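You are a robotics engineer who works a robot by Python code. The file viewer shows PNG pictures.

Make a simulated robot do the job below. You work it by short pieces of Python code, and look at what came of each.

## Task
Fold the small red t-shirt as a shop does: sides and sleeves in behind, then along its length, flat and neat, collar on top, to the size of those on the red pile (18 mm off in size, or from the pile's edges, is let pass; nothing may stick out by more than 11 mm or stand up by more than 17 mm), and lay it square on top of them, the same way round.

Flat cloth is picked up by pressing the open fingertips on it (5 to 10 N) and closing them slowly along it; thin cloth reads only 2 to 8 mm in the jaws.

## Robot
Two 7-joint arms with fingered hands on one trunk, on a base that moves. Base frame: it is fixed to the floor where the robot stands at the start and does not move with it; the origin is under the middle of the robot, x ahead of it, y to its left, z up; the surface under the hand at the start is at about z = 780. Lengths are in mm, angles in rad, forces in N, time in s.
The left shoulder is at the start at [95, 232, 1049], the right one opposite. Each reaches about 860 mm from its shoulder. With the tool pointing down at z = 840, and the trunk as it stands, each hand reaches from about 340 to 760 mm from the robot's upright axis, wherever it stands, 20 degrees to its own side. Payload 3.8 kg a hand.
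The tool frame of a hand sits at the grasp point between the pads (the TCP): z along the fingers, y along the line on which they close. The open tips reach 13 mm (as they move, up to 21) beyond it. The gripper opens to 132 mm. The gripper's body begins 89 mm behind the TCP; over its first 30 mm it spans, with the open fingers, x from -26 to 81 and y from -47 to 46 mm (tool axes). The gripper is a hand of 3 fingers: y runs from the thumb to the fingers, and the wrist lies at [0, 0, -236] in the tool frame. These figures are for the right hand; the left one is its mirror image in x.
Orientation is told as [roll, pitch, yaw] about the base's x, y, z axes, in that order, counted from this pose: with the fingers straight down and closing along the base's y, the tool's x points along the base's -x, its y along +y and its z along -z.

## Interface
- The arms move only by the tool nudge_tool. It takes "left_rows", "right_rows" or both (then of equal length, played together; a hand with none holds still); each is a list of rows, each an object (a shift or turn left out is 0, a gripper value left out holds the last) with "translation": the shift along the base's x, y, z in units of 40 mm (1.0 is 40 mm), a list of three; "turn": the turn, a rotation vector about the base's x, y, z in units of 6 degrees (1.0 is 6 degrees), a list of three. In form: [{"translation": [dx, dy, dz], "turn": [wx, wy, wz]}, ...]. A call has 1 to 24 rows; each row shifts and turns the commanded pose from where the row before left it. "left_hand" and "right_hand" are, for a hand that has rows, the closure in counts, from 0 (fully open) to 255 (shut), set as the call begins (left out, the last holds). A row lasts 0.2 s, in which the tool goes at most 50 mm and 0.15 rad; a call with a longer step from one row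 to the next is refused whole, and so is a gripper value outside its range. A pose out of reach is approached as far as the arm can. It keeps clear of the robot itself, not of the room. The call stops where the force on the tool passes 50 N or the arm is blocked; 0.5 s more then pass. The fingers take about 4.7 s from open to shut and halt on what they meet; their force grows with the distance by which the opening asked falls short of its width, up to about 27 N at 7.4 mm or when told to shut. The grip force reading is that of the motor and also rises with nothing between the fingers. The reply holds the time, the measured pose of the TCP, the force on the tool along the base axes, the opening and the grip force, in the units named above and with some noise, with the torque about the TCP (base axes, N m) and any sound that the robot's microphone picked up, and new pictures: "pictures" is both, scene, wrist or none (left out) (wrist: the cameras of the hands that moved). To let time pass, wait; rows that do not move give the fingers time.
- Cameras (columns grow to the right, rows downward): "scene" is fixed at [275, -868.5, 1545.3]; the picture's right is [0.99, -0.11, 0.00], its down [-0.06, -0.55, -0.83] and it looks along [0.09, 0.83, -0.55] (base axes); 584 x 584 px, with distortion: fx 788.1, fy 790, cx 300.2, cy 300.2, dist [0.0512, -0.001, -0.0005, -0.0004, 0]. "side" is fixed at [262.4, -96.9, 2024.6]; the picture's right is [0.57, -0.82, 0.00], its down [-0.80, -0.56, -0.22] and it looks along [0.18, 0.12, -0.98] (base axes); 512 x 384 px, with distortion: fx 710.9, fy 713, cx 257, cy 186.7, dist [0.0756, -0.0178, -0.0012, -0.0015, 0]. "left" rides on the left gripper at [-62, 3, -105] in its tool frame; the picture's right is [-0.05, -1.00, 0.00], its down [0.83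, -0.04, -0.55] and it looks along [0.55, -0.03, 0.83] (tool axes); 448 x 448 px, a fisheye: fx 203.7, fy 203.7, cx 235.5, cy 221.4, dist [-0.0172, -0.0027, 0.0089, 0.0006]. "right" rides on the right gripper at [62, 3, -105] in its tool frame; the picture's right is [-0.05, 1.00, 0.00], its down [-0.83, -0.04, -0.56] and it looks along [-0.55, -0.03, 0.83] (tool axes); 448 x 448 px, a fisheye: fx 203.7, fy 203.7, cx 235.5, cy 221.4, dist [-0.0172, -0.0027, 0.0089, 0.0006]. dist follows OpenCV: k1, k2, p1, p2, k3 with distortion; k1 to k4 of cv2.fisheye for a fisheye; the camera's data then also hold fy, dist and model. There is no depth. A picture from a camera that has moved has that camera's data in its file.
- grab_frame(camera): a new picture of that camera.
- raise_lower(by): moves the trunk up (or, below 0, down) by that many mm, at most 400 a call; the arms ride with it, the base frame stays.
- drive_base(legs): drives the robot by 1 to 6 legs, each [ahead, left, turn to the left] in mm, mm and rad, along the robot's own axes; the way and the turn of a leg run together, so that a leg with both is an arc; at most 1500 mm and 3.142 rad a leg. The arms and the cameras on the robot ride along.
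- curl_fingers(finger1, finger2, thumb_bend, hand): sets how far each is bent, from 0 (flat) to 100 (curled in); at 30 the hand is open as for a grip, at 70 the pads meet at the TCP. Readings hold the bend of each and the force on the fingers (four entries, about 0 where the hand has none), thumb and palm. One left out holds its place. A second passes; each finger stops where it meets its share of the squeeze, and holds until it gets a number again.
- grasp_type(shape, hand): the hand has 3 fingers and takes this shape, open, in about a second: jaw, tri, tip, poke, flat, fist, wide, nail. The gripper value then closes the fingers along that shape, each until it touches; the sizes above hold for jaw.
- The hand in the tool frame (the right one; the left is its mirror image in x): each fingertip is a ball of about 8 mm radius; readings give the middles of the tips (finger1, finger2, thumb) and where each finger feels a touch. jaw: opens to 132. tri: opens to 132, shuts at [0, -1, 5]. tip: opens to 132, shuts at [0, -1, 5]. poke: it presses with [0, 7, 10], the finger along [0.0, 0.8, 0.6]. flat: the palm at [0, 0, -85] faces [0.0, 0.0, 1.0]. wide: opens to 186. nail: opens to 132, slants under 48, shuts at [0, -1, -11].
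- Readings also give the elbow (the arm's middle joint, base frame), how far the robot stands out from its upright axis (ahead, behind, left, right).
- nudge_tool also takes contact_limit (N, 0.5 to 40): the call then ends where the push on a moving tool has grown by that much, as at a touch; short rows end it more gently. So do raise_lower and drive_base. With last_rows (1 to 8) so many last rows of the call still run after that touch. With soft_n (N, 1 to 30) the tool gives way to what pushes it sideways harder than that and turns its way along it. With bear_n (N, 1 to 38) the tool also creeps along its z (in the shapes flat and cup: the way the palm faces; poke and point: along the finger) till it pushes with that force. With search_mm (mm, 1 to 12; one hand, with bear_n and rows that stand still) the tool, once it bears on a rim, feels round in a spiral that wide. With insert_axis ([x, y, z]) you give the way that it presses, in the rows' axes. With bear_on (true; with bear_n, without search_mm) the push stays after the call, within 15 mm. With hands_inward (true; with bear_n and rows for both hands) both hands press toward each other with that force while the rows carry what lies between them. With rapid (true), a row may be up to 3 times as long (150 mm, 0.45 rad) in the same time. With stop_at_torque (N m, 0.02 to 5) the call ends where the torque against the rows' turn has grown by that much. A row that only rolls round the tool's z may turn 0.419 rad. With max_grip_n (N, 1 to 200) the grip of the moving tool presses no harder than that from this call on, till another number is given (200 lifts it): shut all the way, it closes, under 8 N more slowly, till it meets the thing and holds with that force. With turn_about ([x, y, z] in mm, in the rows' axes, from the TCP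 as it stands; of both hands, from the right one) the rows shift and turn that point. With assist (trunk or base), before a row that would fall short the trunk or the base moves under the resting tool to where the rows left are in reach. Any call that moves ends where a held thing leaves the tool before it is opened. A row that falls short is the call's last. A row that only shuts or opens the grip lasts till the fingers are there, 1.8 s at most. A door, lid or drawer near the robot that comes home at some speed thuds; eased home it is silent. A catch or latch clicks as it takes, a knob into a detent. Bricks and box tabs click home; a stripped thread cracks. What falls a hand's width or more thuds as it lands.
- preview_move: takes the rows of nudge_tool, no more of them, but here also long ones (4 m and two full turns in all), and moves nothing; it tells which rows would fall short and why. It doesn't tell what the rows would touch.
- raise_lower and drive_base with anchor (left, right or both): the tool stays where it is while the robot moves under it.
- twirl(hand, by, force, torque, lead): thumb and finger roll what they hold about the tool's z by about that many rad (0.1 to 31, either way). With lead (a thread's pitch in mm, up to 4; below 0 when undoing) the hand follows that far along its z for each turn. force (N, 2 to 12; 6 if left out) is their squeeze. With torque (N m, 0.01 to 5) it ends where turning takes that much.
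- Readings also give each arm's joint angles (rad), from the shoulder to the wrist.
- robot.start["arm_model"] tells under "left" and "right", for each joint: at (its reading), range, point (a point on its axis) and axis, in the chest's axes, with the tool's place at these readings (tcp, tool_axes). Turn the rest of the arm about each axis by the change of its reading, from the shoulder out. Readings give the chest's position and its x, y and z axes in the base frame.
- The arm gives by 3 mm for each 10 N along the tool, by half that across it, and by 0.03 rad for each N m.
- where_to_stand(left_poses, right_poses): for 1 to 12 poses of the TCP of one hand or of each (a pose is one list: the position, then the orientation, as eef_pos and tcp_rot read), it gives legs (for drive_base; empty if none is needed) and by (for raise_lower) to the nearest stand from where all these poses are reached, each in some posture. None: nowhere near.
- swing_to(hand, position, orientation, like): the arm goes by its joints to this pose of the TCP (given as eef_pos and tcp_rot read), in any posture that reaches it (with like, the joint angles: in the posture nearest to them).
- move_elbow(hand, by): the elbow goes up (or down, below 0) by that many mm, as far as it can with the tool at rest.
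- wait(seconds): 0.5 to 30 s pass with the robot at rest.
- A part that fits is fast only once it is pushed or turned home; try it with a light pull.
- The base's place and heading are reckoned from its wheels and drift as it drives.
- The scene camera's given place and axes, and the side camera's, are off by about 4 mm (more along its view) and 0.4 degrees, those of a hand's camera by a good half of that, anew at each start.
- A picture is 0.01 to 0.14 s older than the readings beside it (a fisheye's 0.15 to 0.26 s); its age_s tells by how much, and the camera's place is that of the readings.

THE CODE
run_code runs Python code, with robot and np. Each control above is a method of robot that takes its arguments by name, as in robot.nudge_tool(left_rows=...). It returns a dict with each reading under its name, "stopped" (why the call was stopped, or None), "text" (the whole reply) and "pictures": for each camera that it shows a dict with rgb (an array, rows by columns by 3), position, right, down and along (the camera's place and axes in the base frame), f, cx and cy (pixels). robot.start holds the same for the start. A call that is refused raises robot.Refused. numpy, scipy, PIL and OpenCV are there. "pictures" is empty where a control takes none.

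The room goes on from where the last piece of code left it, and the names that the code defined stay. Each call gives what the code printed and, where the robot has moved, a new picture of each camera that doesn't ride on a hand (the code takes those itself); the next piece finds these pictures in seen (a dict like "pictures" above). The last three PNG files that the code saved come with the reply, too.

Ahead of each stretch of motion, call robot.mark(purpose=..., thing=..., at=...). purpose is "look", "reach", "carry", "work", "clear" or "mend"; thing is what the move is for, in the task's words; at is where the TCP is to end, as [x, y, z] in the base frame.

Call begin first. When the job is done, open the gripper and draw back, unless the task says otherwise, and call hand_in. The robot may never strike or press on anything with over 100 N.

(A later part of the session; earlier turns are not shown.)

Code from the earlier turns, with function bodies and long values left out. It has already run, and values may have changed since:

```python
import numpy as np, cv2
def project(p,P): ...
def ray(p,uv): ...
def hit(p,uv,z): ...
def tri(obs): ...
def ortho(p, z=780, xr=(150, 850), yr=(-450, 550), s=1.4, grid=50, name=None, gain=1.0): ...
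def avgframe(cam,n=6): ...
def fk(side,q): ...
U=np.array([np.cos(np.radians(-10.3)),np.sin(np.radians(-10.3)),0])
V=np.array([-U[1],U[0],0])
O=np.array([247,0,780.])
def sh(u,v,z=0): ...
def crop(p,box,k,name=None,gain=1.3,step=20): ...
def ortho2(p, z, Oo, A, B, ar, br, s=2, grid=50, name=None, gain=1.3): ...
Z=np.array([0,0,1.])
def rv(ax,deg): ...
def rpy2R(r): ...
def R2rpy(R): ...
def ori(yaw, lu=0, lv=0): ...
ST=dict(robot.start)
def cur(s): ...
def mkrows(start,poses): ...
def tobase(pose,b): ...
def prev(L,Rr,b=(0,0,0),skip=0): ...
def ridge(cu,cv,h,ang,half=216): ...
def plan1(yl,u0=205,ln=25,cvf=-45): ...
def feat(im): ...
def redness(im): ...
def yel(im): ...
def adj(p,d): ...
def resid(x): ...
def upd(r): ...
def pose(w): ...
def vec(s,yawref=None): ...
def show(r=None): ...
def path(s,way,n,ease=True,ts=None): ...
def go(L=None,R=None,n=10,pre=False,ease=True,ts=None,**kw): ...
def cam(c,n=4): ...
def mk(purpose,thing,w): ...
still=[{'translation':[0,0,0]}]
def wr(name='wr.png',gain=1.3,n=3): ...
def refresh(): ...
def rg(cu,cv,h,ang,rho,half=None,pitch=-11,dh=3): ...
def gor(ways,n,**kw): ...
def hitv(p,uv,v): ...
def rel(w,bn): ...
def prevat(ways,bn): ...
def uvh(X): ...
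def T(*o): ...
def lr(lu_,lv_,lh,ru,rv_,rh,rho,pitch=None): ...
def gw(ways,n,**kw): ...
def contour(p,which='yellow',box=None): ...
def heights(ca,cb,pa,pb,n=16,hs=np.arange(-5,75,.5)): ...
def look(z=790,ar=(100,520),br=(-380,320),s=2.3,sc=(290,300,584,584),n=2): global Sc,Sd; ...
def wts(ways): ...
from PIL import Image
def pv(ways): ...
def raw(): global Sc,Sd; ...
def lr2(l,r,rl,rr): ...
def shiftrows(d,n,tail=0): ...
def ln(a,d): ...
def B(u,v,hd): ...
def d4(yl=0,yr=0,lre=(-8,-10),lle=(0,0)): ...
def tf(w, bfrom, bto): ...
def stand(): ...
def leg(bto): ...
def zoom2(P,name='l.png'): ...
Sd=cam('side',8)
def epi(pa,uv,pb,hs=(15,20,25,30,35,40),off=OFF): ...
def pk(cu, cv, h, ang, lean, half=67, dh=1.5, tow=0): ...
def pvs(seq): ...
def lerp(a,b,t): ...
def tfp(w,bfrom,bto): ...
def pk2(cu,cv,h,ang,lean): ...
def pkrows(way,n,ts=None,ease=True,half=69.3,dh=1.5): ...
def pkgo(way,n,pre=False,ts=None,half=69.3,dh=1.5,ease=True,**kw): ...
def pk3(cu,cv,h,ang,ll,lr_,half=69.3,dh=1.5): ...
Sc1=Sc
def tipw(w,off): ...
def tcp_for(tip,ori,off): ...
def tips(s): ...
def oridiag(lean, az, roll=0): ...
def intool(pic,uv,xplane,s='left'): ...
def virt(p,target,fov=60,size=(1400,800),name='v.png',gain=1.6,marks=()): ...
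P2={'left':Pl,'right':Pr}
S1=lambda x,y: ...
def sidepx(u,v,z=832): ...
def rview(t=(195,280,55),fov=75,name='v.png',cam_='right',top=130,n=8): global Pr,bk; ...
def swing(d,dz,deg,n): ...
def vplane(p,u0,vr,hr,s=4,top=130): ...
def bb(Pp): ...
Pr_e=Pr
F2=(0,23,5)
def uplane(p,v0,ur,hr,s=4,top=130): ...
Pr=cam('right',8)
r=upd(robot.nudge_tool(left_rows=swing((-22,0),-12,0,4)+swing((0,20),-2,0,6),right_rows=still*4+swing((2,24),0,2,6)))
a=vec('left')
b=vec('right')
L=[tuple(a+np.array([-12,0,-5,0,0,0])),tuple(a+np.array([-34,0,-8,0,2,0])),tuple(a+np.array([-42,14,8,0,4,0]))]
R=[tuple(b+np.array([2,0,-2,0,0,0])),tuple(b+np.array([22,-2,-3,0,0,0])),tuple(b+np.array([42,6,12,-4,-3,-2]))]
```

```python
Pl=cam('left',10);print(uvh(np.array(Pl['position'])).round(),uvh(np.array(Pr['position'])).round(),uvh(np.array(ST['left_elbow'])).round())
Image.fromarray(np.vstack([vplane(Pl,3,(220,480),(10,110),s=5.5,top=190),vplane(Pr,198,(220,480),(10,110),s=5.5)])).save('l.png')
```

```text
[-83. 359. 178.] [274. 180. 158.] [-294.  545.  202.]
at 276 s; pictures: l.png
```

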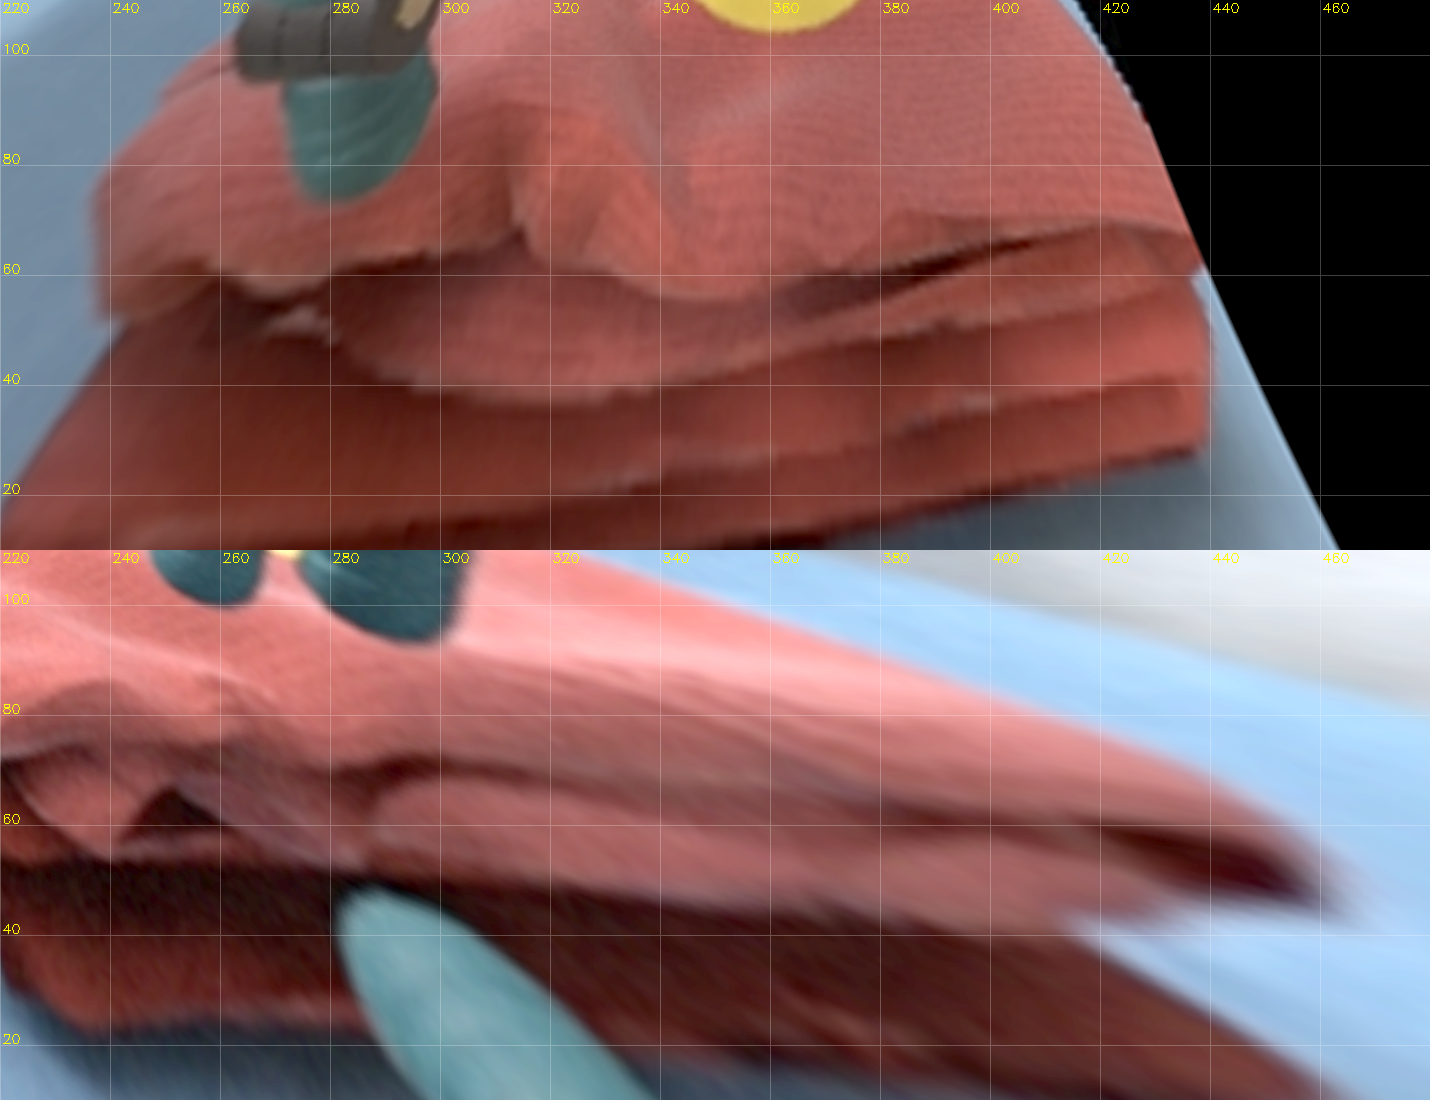

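```python
refresh()
oL=(87,-33,0);oR=oridiag(46,-42);T2=(0,-23,4)
L=[tcp_for((-40,350,76),(87,-31,0),F2),tcp_for((-15,402,59),oL,F2)]
R=[tcp_for((228,325,70),oridiag(50,-32),T2),tcp_for((214,386,57),oR,T2)]
w=R[-1];print(np.round(w,1),'thumb mid',tipw(w,(0,-54,-47)).round(),'fingers',tipw(w,(12,23,5)).round(),tipw(w,(-12,23,5)).round(),'body',[tipw(w,(x,y,-89)).round() for x in(-26,) for y in(-47,46)])
go(L,R,10,pre=True)
mk('reach','top half of the red t-shirt near its fold',L[-1])
go(L,R,10)
print(tips('left'),tips('right'),uvh(np.array(ST['left_elbow'])).round())
Pl=cam('left',8);Pr=cam('right',8)
def gam(p,top): q=dict(p);q['rgb']=(255*(np.clip(p['rgb'].astype(float)/top,0,1))**0.7).astype(np.float32);return q
virt(gam(Pl,200),(5,410,55),fov=70,size=(1300,800),gain=1,name='l.png')
virt(gam(Pr,130),(195,400,55),fov=60,size=(1300,800),gain=1,name='r.png')
look(z=836,ar=(-50,270),br=(170,510),s=3.4,sc=None)
```

```text
[204.3 394.8  76.3  48.   34.2 -30.8] thumb mid [257. 347.  70.] fingers [182. 399.  89.] [198. 417.  89.] body [array([294., 349., 104.]), array([246., 393., 171.])]
left_rows max step 14.798985335813946 0.590746699820854
right_rows max step 16.3681856675104 3.3696776154076007
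every row is in reach
left fingertips at the last pose, as now bent (base frame): [[307.0, 410.0, 840.0], [301.0, 387.0, 839.0], [342.0, 389.0, 865.0]]
right fingertips at the last pose, as now bent (base frame): [[496.0, 360.0, 869.0], [515.0, 375.0, 869.0], [525.0, 342.0, 837.0]]
t 278.6 stopped None []
left [  0.9 401.6  75.5  86.9 -32.4   0.1] F(u,v,z) [-0.4  0.   0.6] w 29.0 g 0.1 ff [0.1, 0.0, 0.0, 0.1, 0.0, 0.1] tips [[-12.2, 22.4, 4.7], [12.2, 24.2, 4.9], [0.9, -24.2, 3.7]]
right [203.1 395.4  76.5  48.1  34.3 -30.5] F(u,v,z) [ 0.3  0.3 -0.1] w 27.3 g 0.1 ff [0.0, 0.1, 0.0, 0.0, 0.0, 0.0] tips [[11.3, 21.9, 4.9], [-11.5, 21.4, 4.8], [-0.5, -22.8, 3.9]]
[[-14.9 415.   59.9]
 [-17.4 390.7  58.1]
 [ 23.2 399.4  85.3]] [[181.6 399.5  88.8]
 [197.1 416.2  88.5]
 [213.1 387.   57.4]] [-367.  560.  193.]
at 279 s; pictures: scene, side, l.png, r.png, a.png
```

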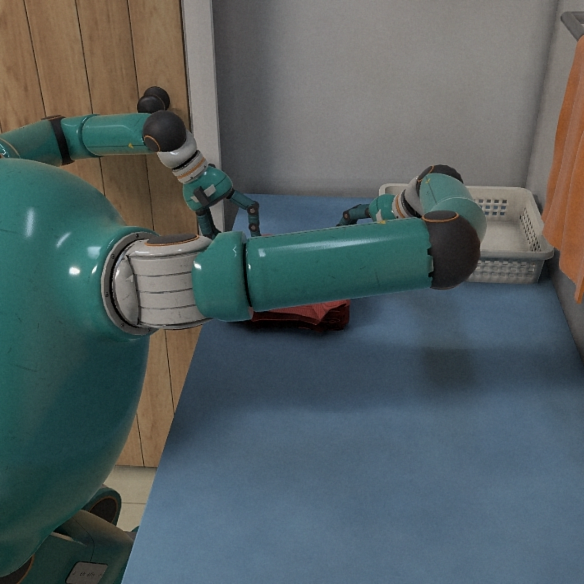

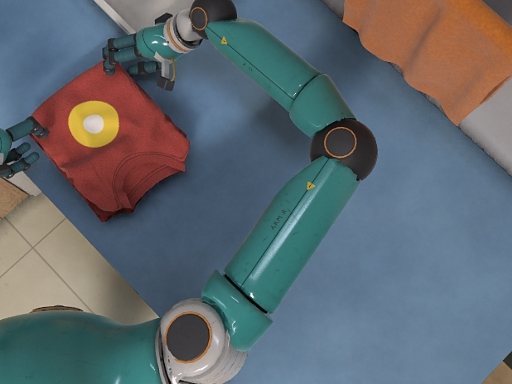

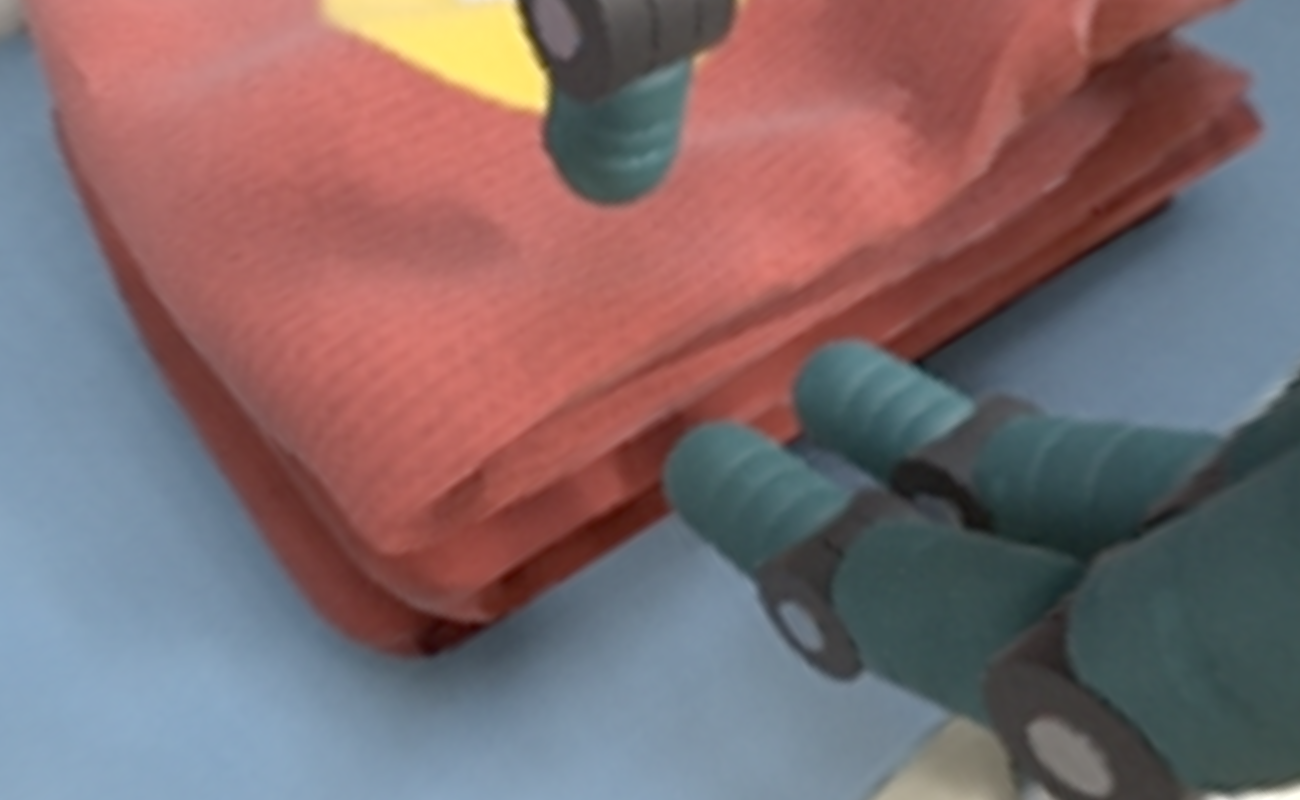

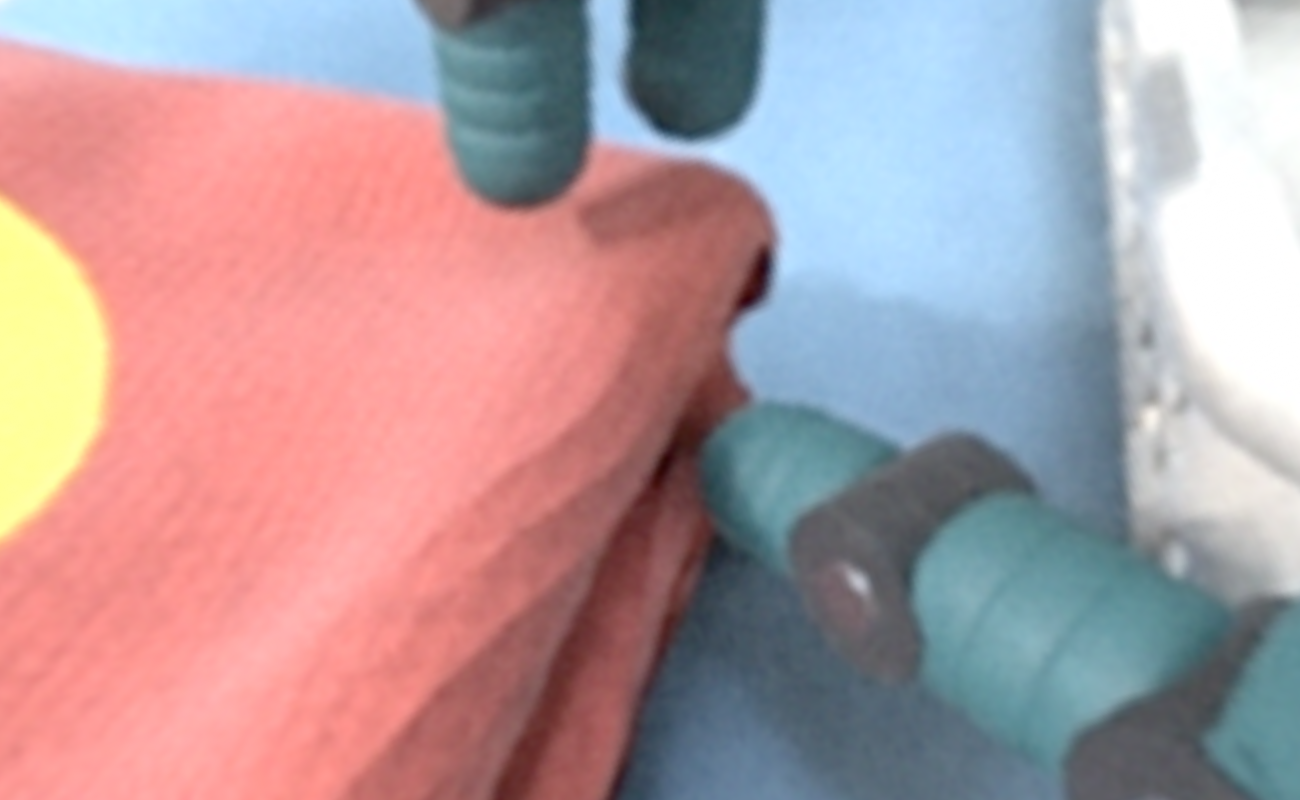

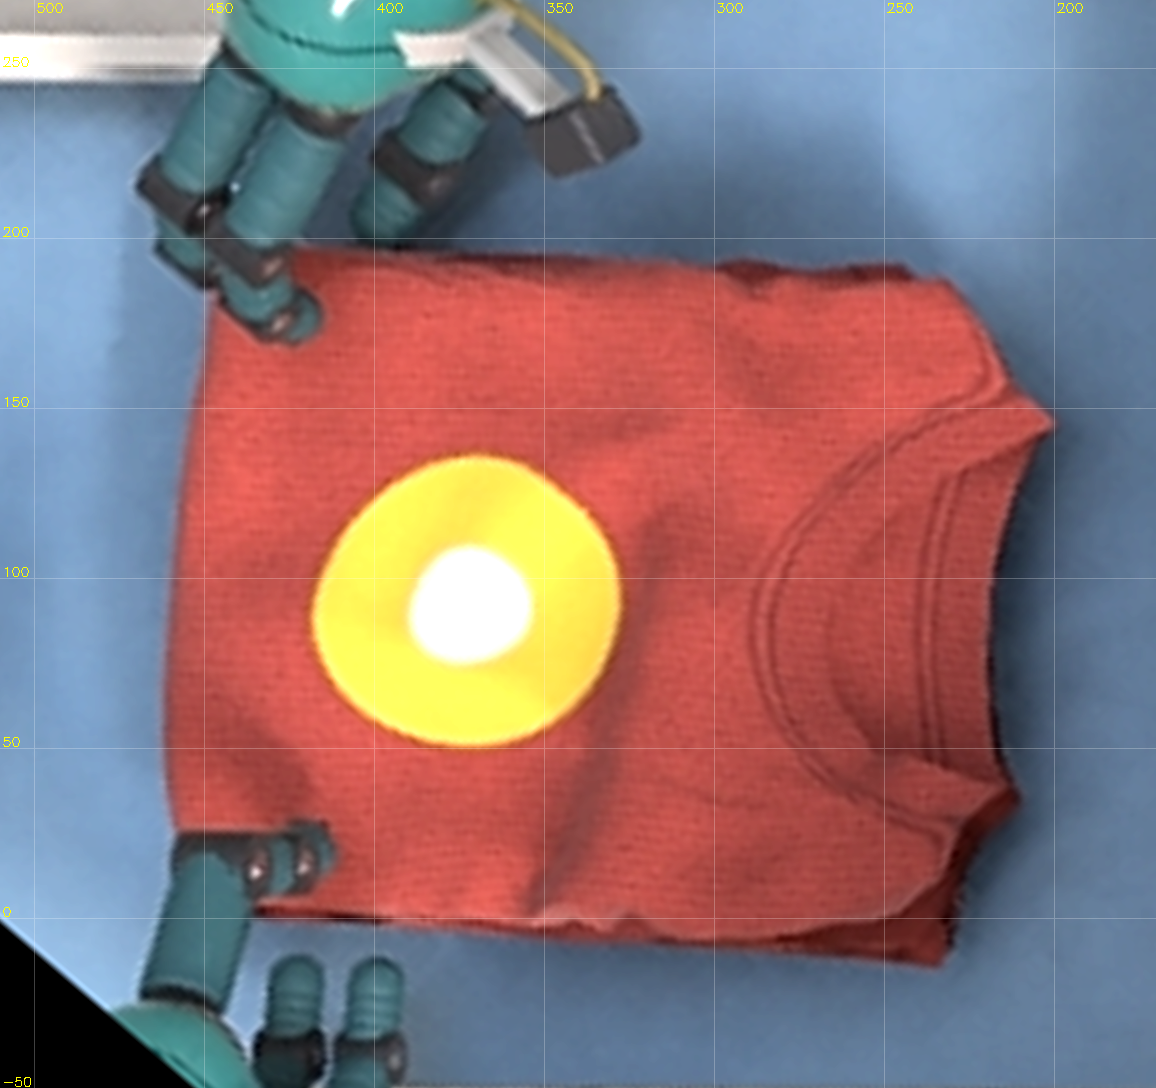

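```python
print(uvh(np.array(Pl['position'])).round(),uvh(np.array(Pr['position'])).round())
Image.fromarray(np.vstack([vplane(Pl,6,(340,470),(20,90),s=9,top=200),vplane(Pr,202,(340,470),(20,90),s=9)])).save('l.png')
```

```text
[-54. 463. 164.] [217. 301. 151.]
at 279 s; pictures: l.png
```

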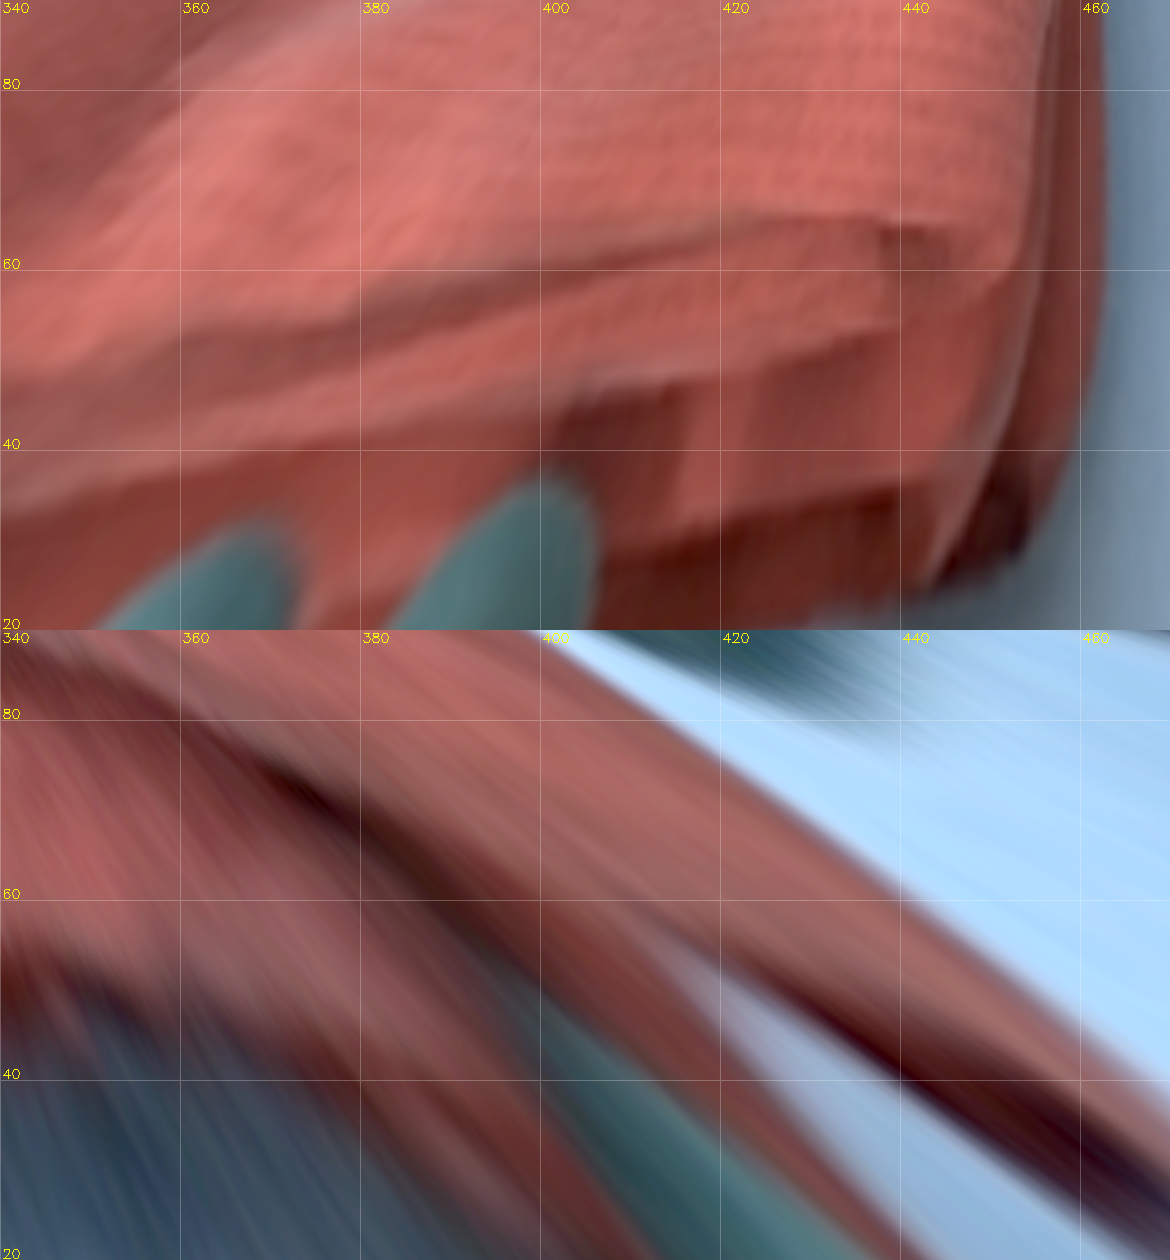

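```python
L=[tcp_for((-3,403,56),oL,F2),tcp_for((6,403,55),oL,F2),tcp_for((17,403,57),oL,F2)]
R=[tcp_for((208,391,56),oR,T2),tcp_for((200,395,56),oR,T2),tcp_for((189,400,58),oR,T2)]
go(L,R,8,ease=False)
print(tips('left'),tips('right'))
Pl=cam('left',8);Pr=cam('right',8)
virt(gam(Pl,200),(10,410,55),fov=70,size=(1300,800),gain=1,name='l.png')
virt(gam(Pr,130),(190,400,55),fov=60,size=(1300,800),gain=1,name='r.png')
look(z=836,ar=(-50,270),br=(170,510),s=3.4,sc=None)
```

```text
t 280.7 stopped None []
left [ 34.  401.   73.8  86.8 -33.2  -0. ] F(u,v,z) [-0.6  0.2  0.2] w 29.0 g 0.0 ff [0.1, 0.0, 0.1, 0.1, 0.0, 0.1] tips [[-12.2, 22.4, 4.7], [12.0, 22.2, 4.8], [0.9, -24.2, 3.7]]
right [178.4 408.   77.4  47.8  34.1 -30.7] F(u,v,z) [ 0.7  0.3 -0.1] w 27.3 g 0.0 ff [0.1, 0.0, 0.1, 0.1, 0.0, 0.1] tips [[11.3, 21.9, 4.9], [-11.5, 21.4, 4.8], [-0.5, -22.8, 3.9]]
[[ 18.5 414.5  58. ]
 [ 17.6 390.3  57.3]
 [ 56.2 398.8  83.9]] [[157.  412.2  89.7]
 [172.6 428.8  89.4]
 [188.4 399.5  58.3]]
at 281 s; pictures: scene, side, l.png, r.png, a.png
```

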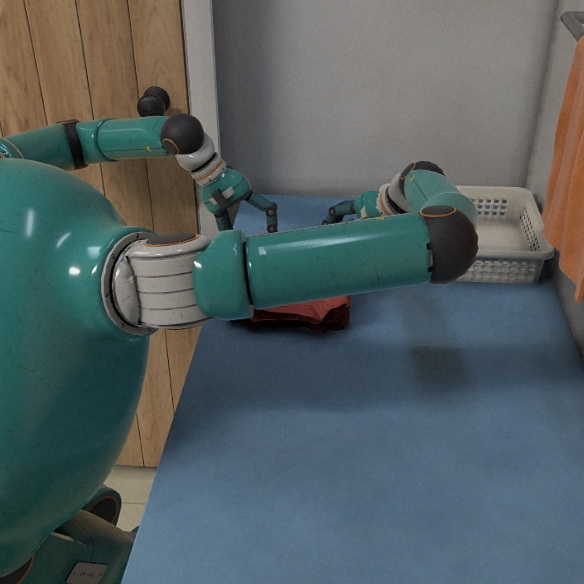

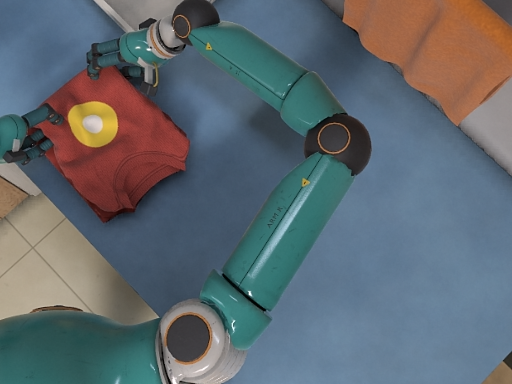

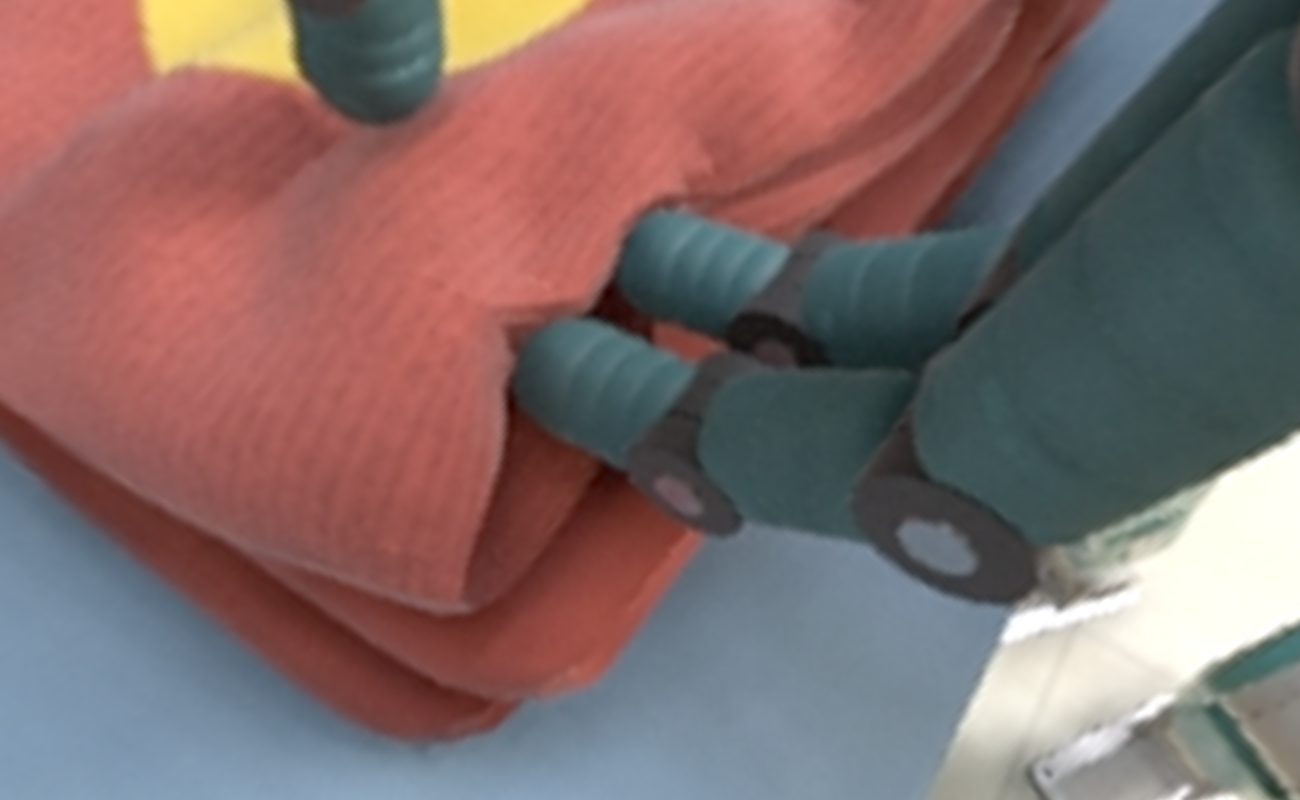

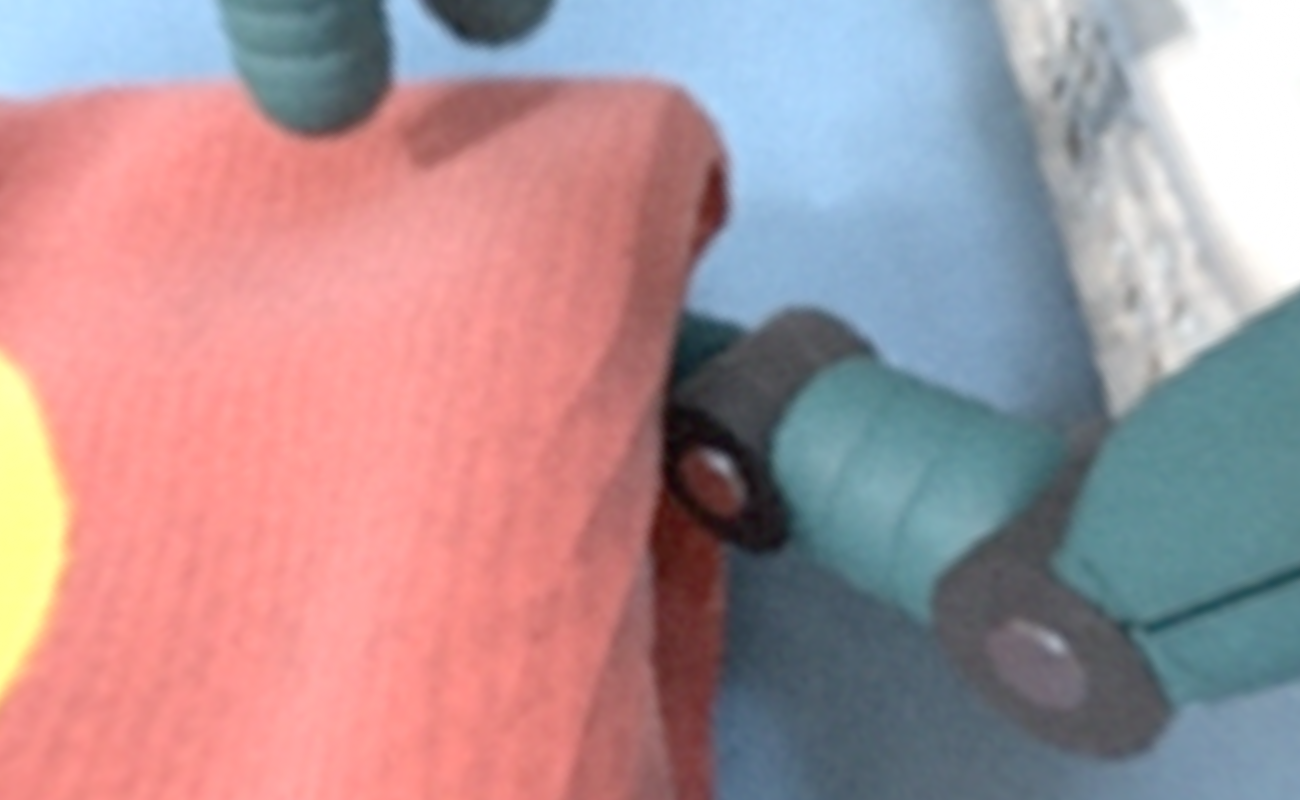

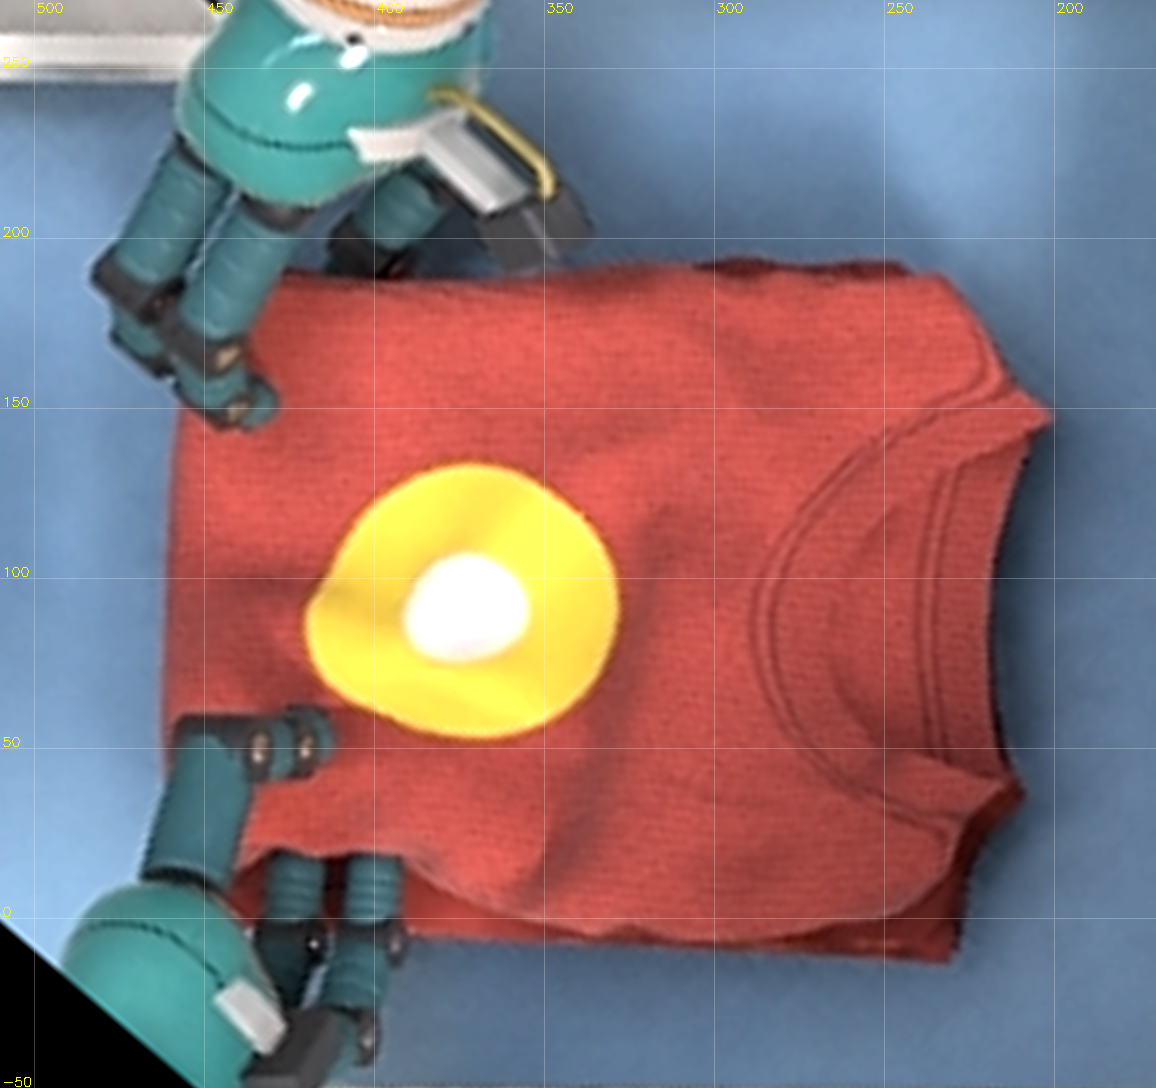

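```python
r=upd(robot.nudge_tool(left_rows=shiftrows(Z*5,2)+shiftrows(-U*11-Z*3,5,3),right_rows=shiftrows(Z*3,2,8),left_hand=255,right_hand=255,max_grip_n=9));show(r)
print(tips('left'),tips('right'))
Pl=cam('left',8);Pr=cam('right',8)
virt(gam(Pl,200),(15,410,55),fov=70,size=(1300,800),gain=1,name='l.png')
virt(gam(Pr,130),(190,400,55),fov=60,size=(1300,800),gain=1,name='r.png')
look(z=836,ar=(-50,270),br=(170,510),s=3.4,sc=None)
```

```text
t 282.9 stopped None []
left [ 22.7 400.9  76.1  86.8 -33.3  -0. ] F(u,v,z) [0.3 0.1 0.3] w 0.0 g 9.2 ff [0.1, 0.0, 0.1, 0.0, 0.0, 0.1] tips [[-12.6, 7.2, 6.5], [12.0, 6.1, 6.9], [-0.4, -10.5, 5.8]]
right [178.4 408.2  80.2  47.8  34.1 -30.7] F(u,v,z) [-0.   0.6 -0.2] w 0.0 g 8.6 ff [0.1, 0.0, 0.0, 0.0, 0.0, 0.0] tips [[11.5, 7.3, 6.3], [-12.1, 7.4, 6.0], [0.4, -12.1, 4.9]]
[[ 20.8 413.9  67.1]
 [ 20.8 389.3  66.6]
 [ 34.6 400.7  77. ]] [[163.6 406.1  81.1]
 [179.5 423.5  81.3]
 [181.7 404.6  68.1]]
at 283 s; pictures: scene, side, l.png, r.png, a.png
```

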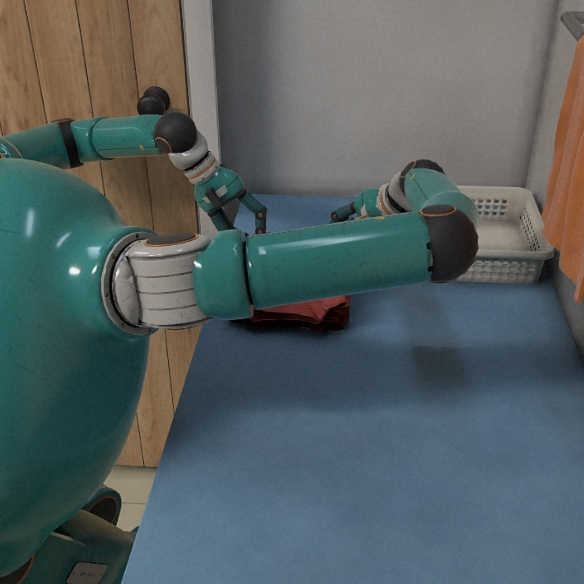

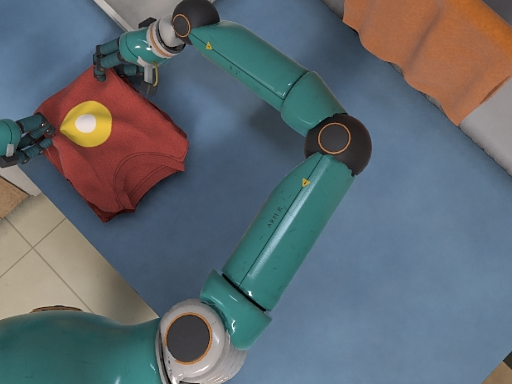

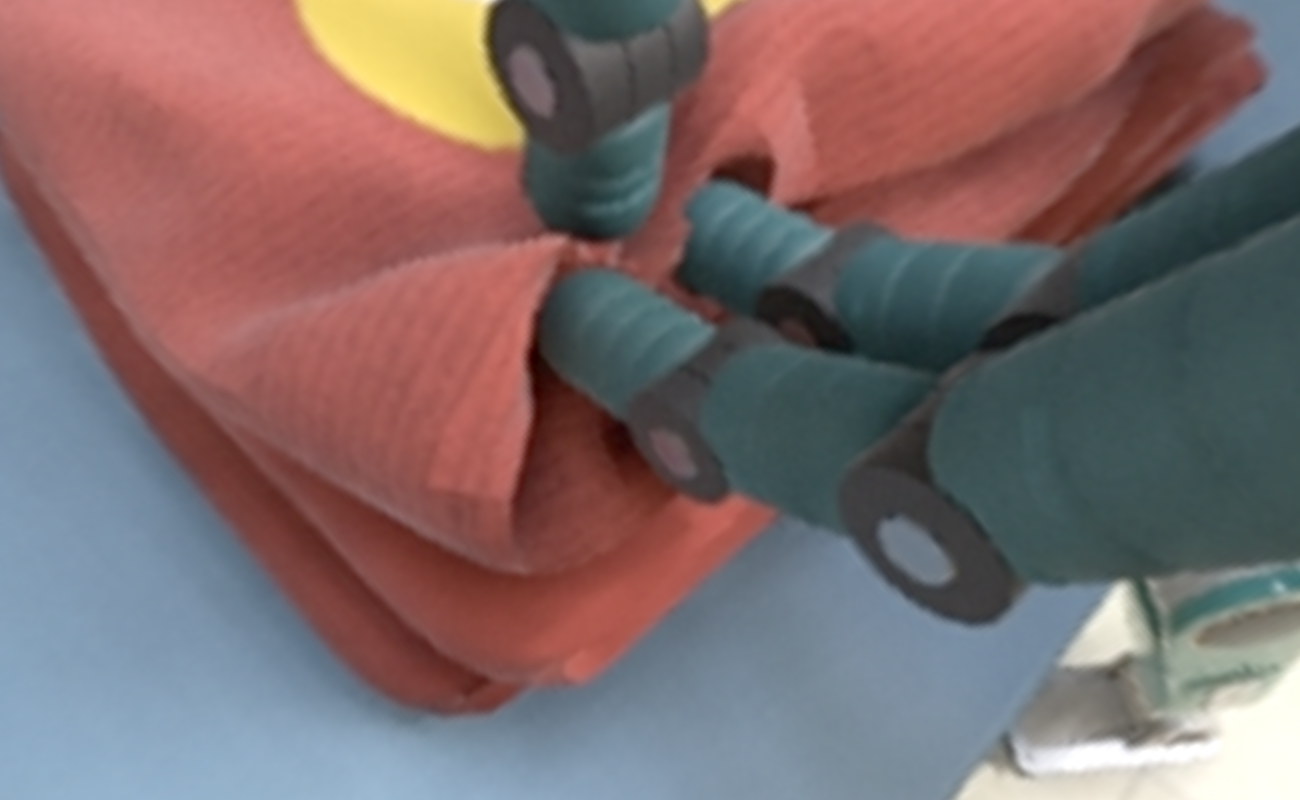

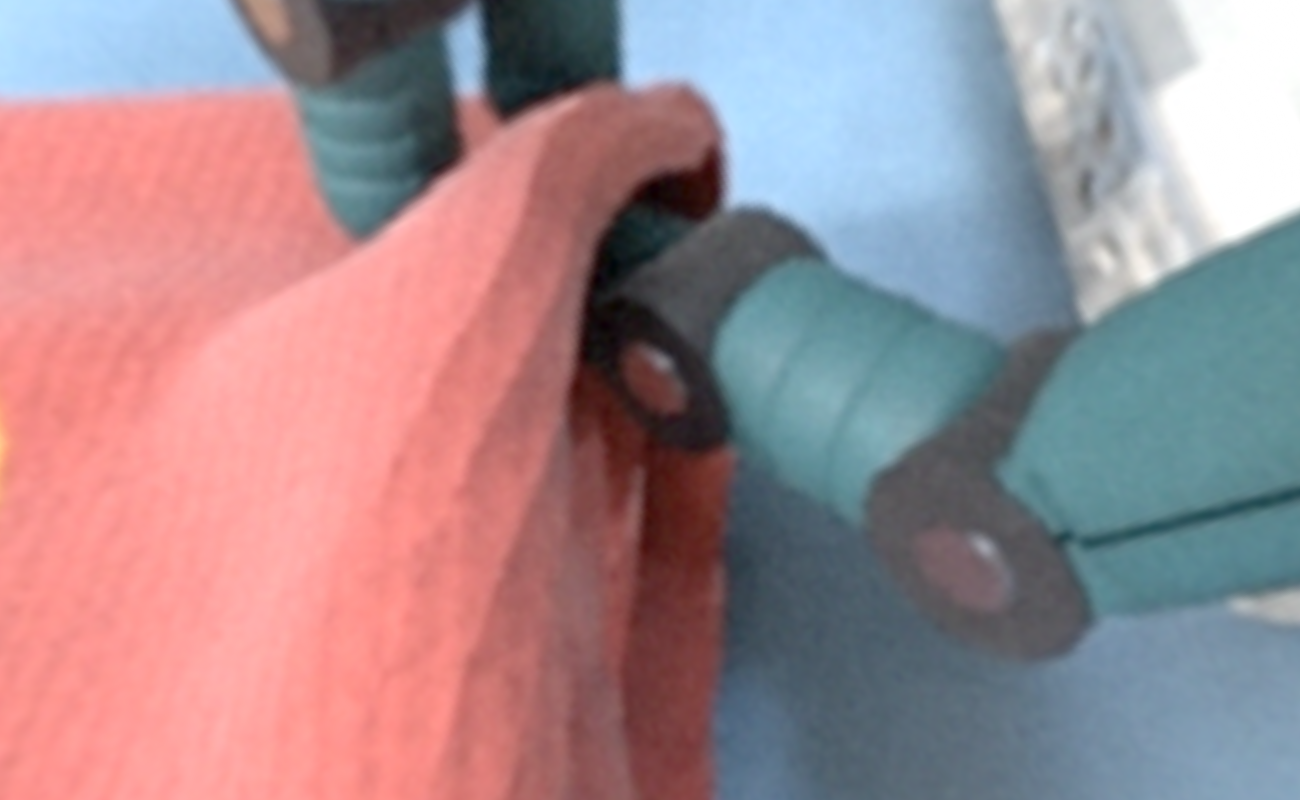

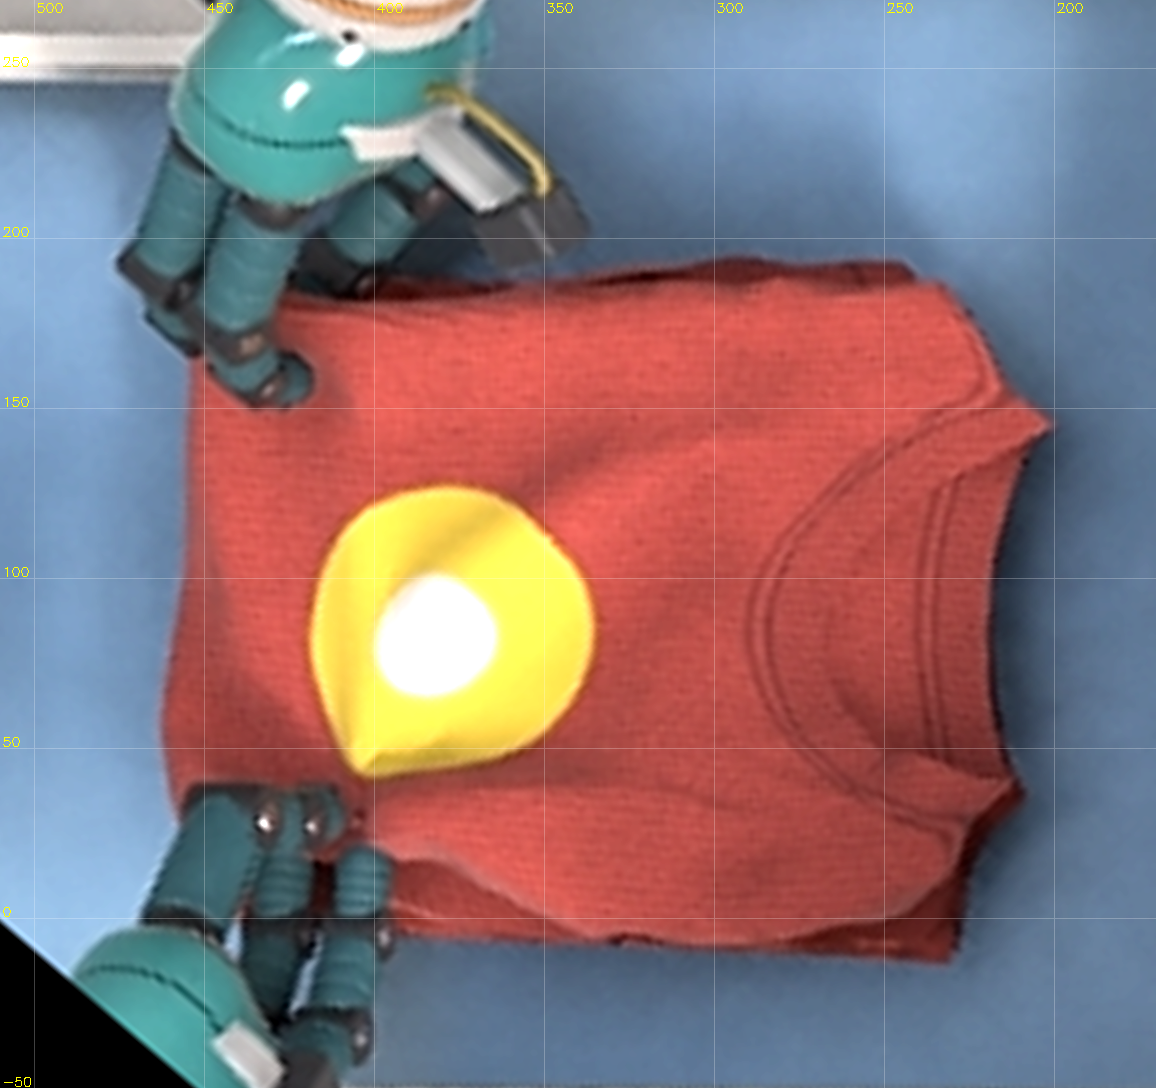

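```python
mk('work','top half of the folded red t-shirt',(8,410,74))
r=upd(robot.nudge_tool(left_rows=swing((-13,9),-1,0,7),right_rows=swing((14,17),-2,0,7)));show(r)
print(tips('left'),tips('right'))
Pl=cam('left',8);Pr=cam('right',8)
virt(gam(Pl,200),(15,400,55),fov=85,size=(1300,800),gain=1,name='l.png')
virt(gam(Pr,130),(170,400,55),fov=80,size=(1300,800),gain=1,name='r.png')
look(z=836,ar=(-50,270),br=(170,510),s=3.4,sc=None)
```

```text
t 284.8 stopped None []
left [ 10.7 410.6  75.2  86.9 -33.4  -0.1] F(u,v,z) [4.2 0.5 0.3] w 0.0 g 9.3 ff [0.0, 0.0, 0.0, 0.0, 0.0, 0.0] tips [[-12.0, 4.8, 6.5], [12.0, 6.1, 6.9], [-0.4, -10.5, 5.8]]
right [191.1 424.9  78.2  47.8  34.3 -30.8] F(u,v,z) [-4.4 -0.3 -0.2] w 0.0 g 8.8 ff [0.0, 0.0, 0.0, 0.0, 0.0, 0.0] tips [[12.2, 8.5, 7.5], [-12.1, 7.6, 6.4], [-0.8, -11.2, 4.9]]
[[ 10.8 422.9  67.5]
 [  8.8 399.   65.7]
 [ 22.6 410.5  76.2]] [[174.5 423.4  79.2]
 [191.9 440.5  79.2]
 [194.8 422.6  66.7]]
at 285 s; pictures: scene, side, l.png, r.png, a.png
```

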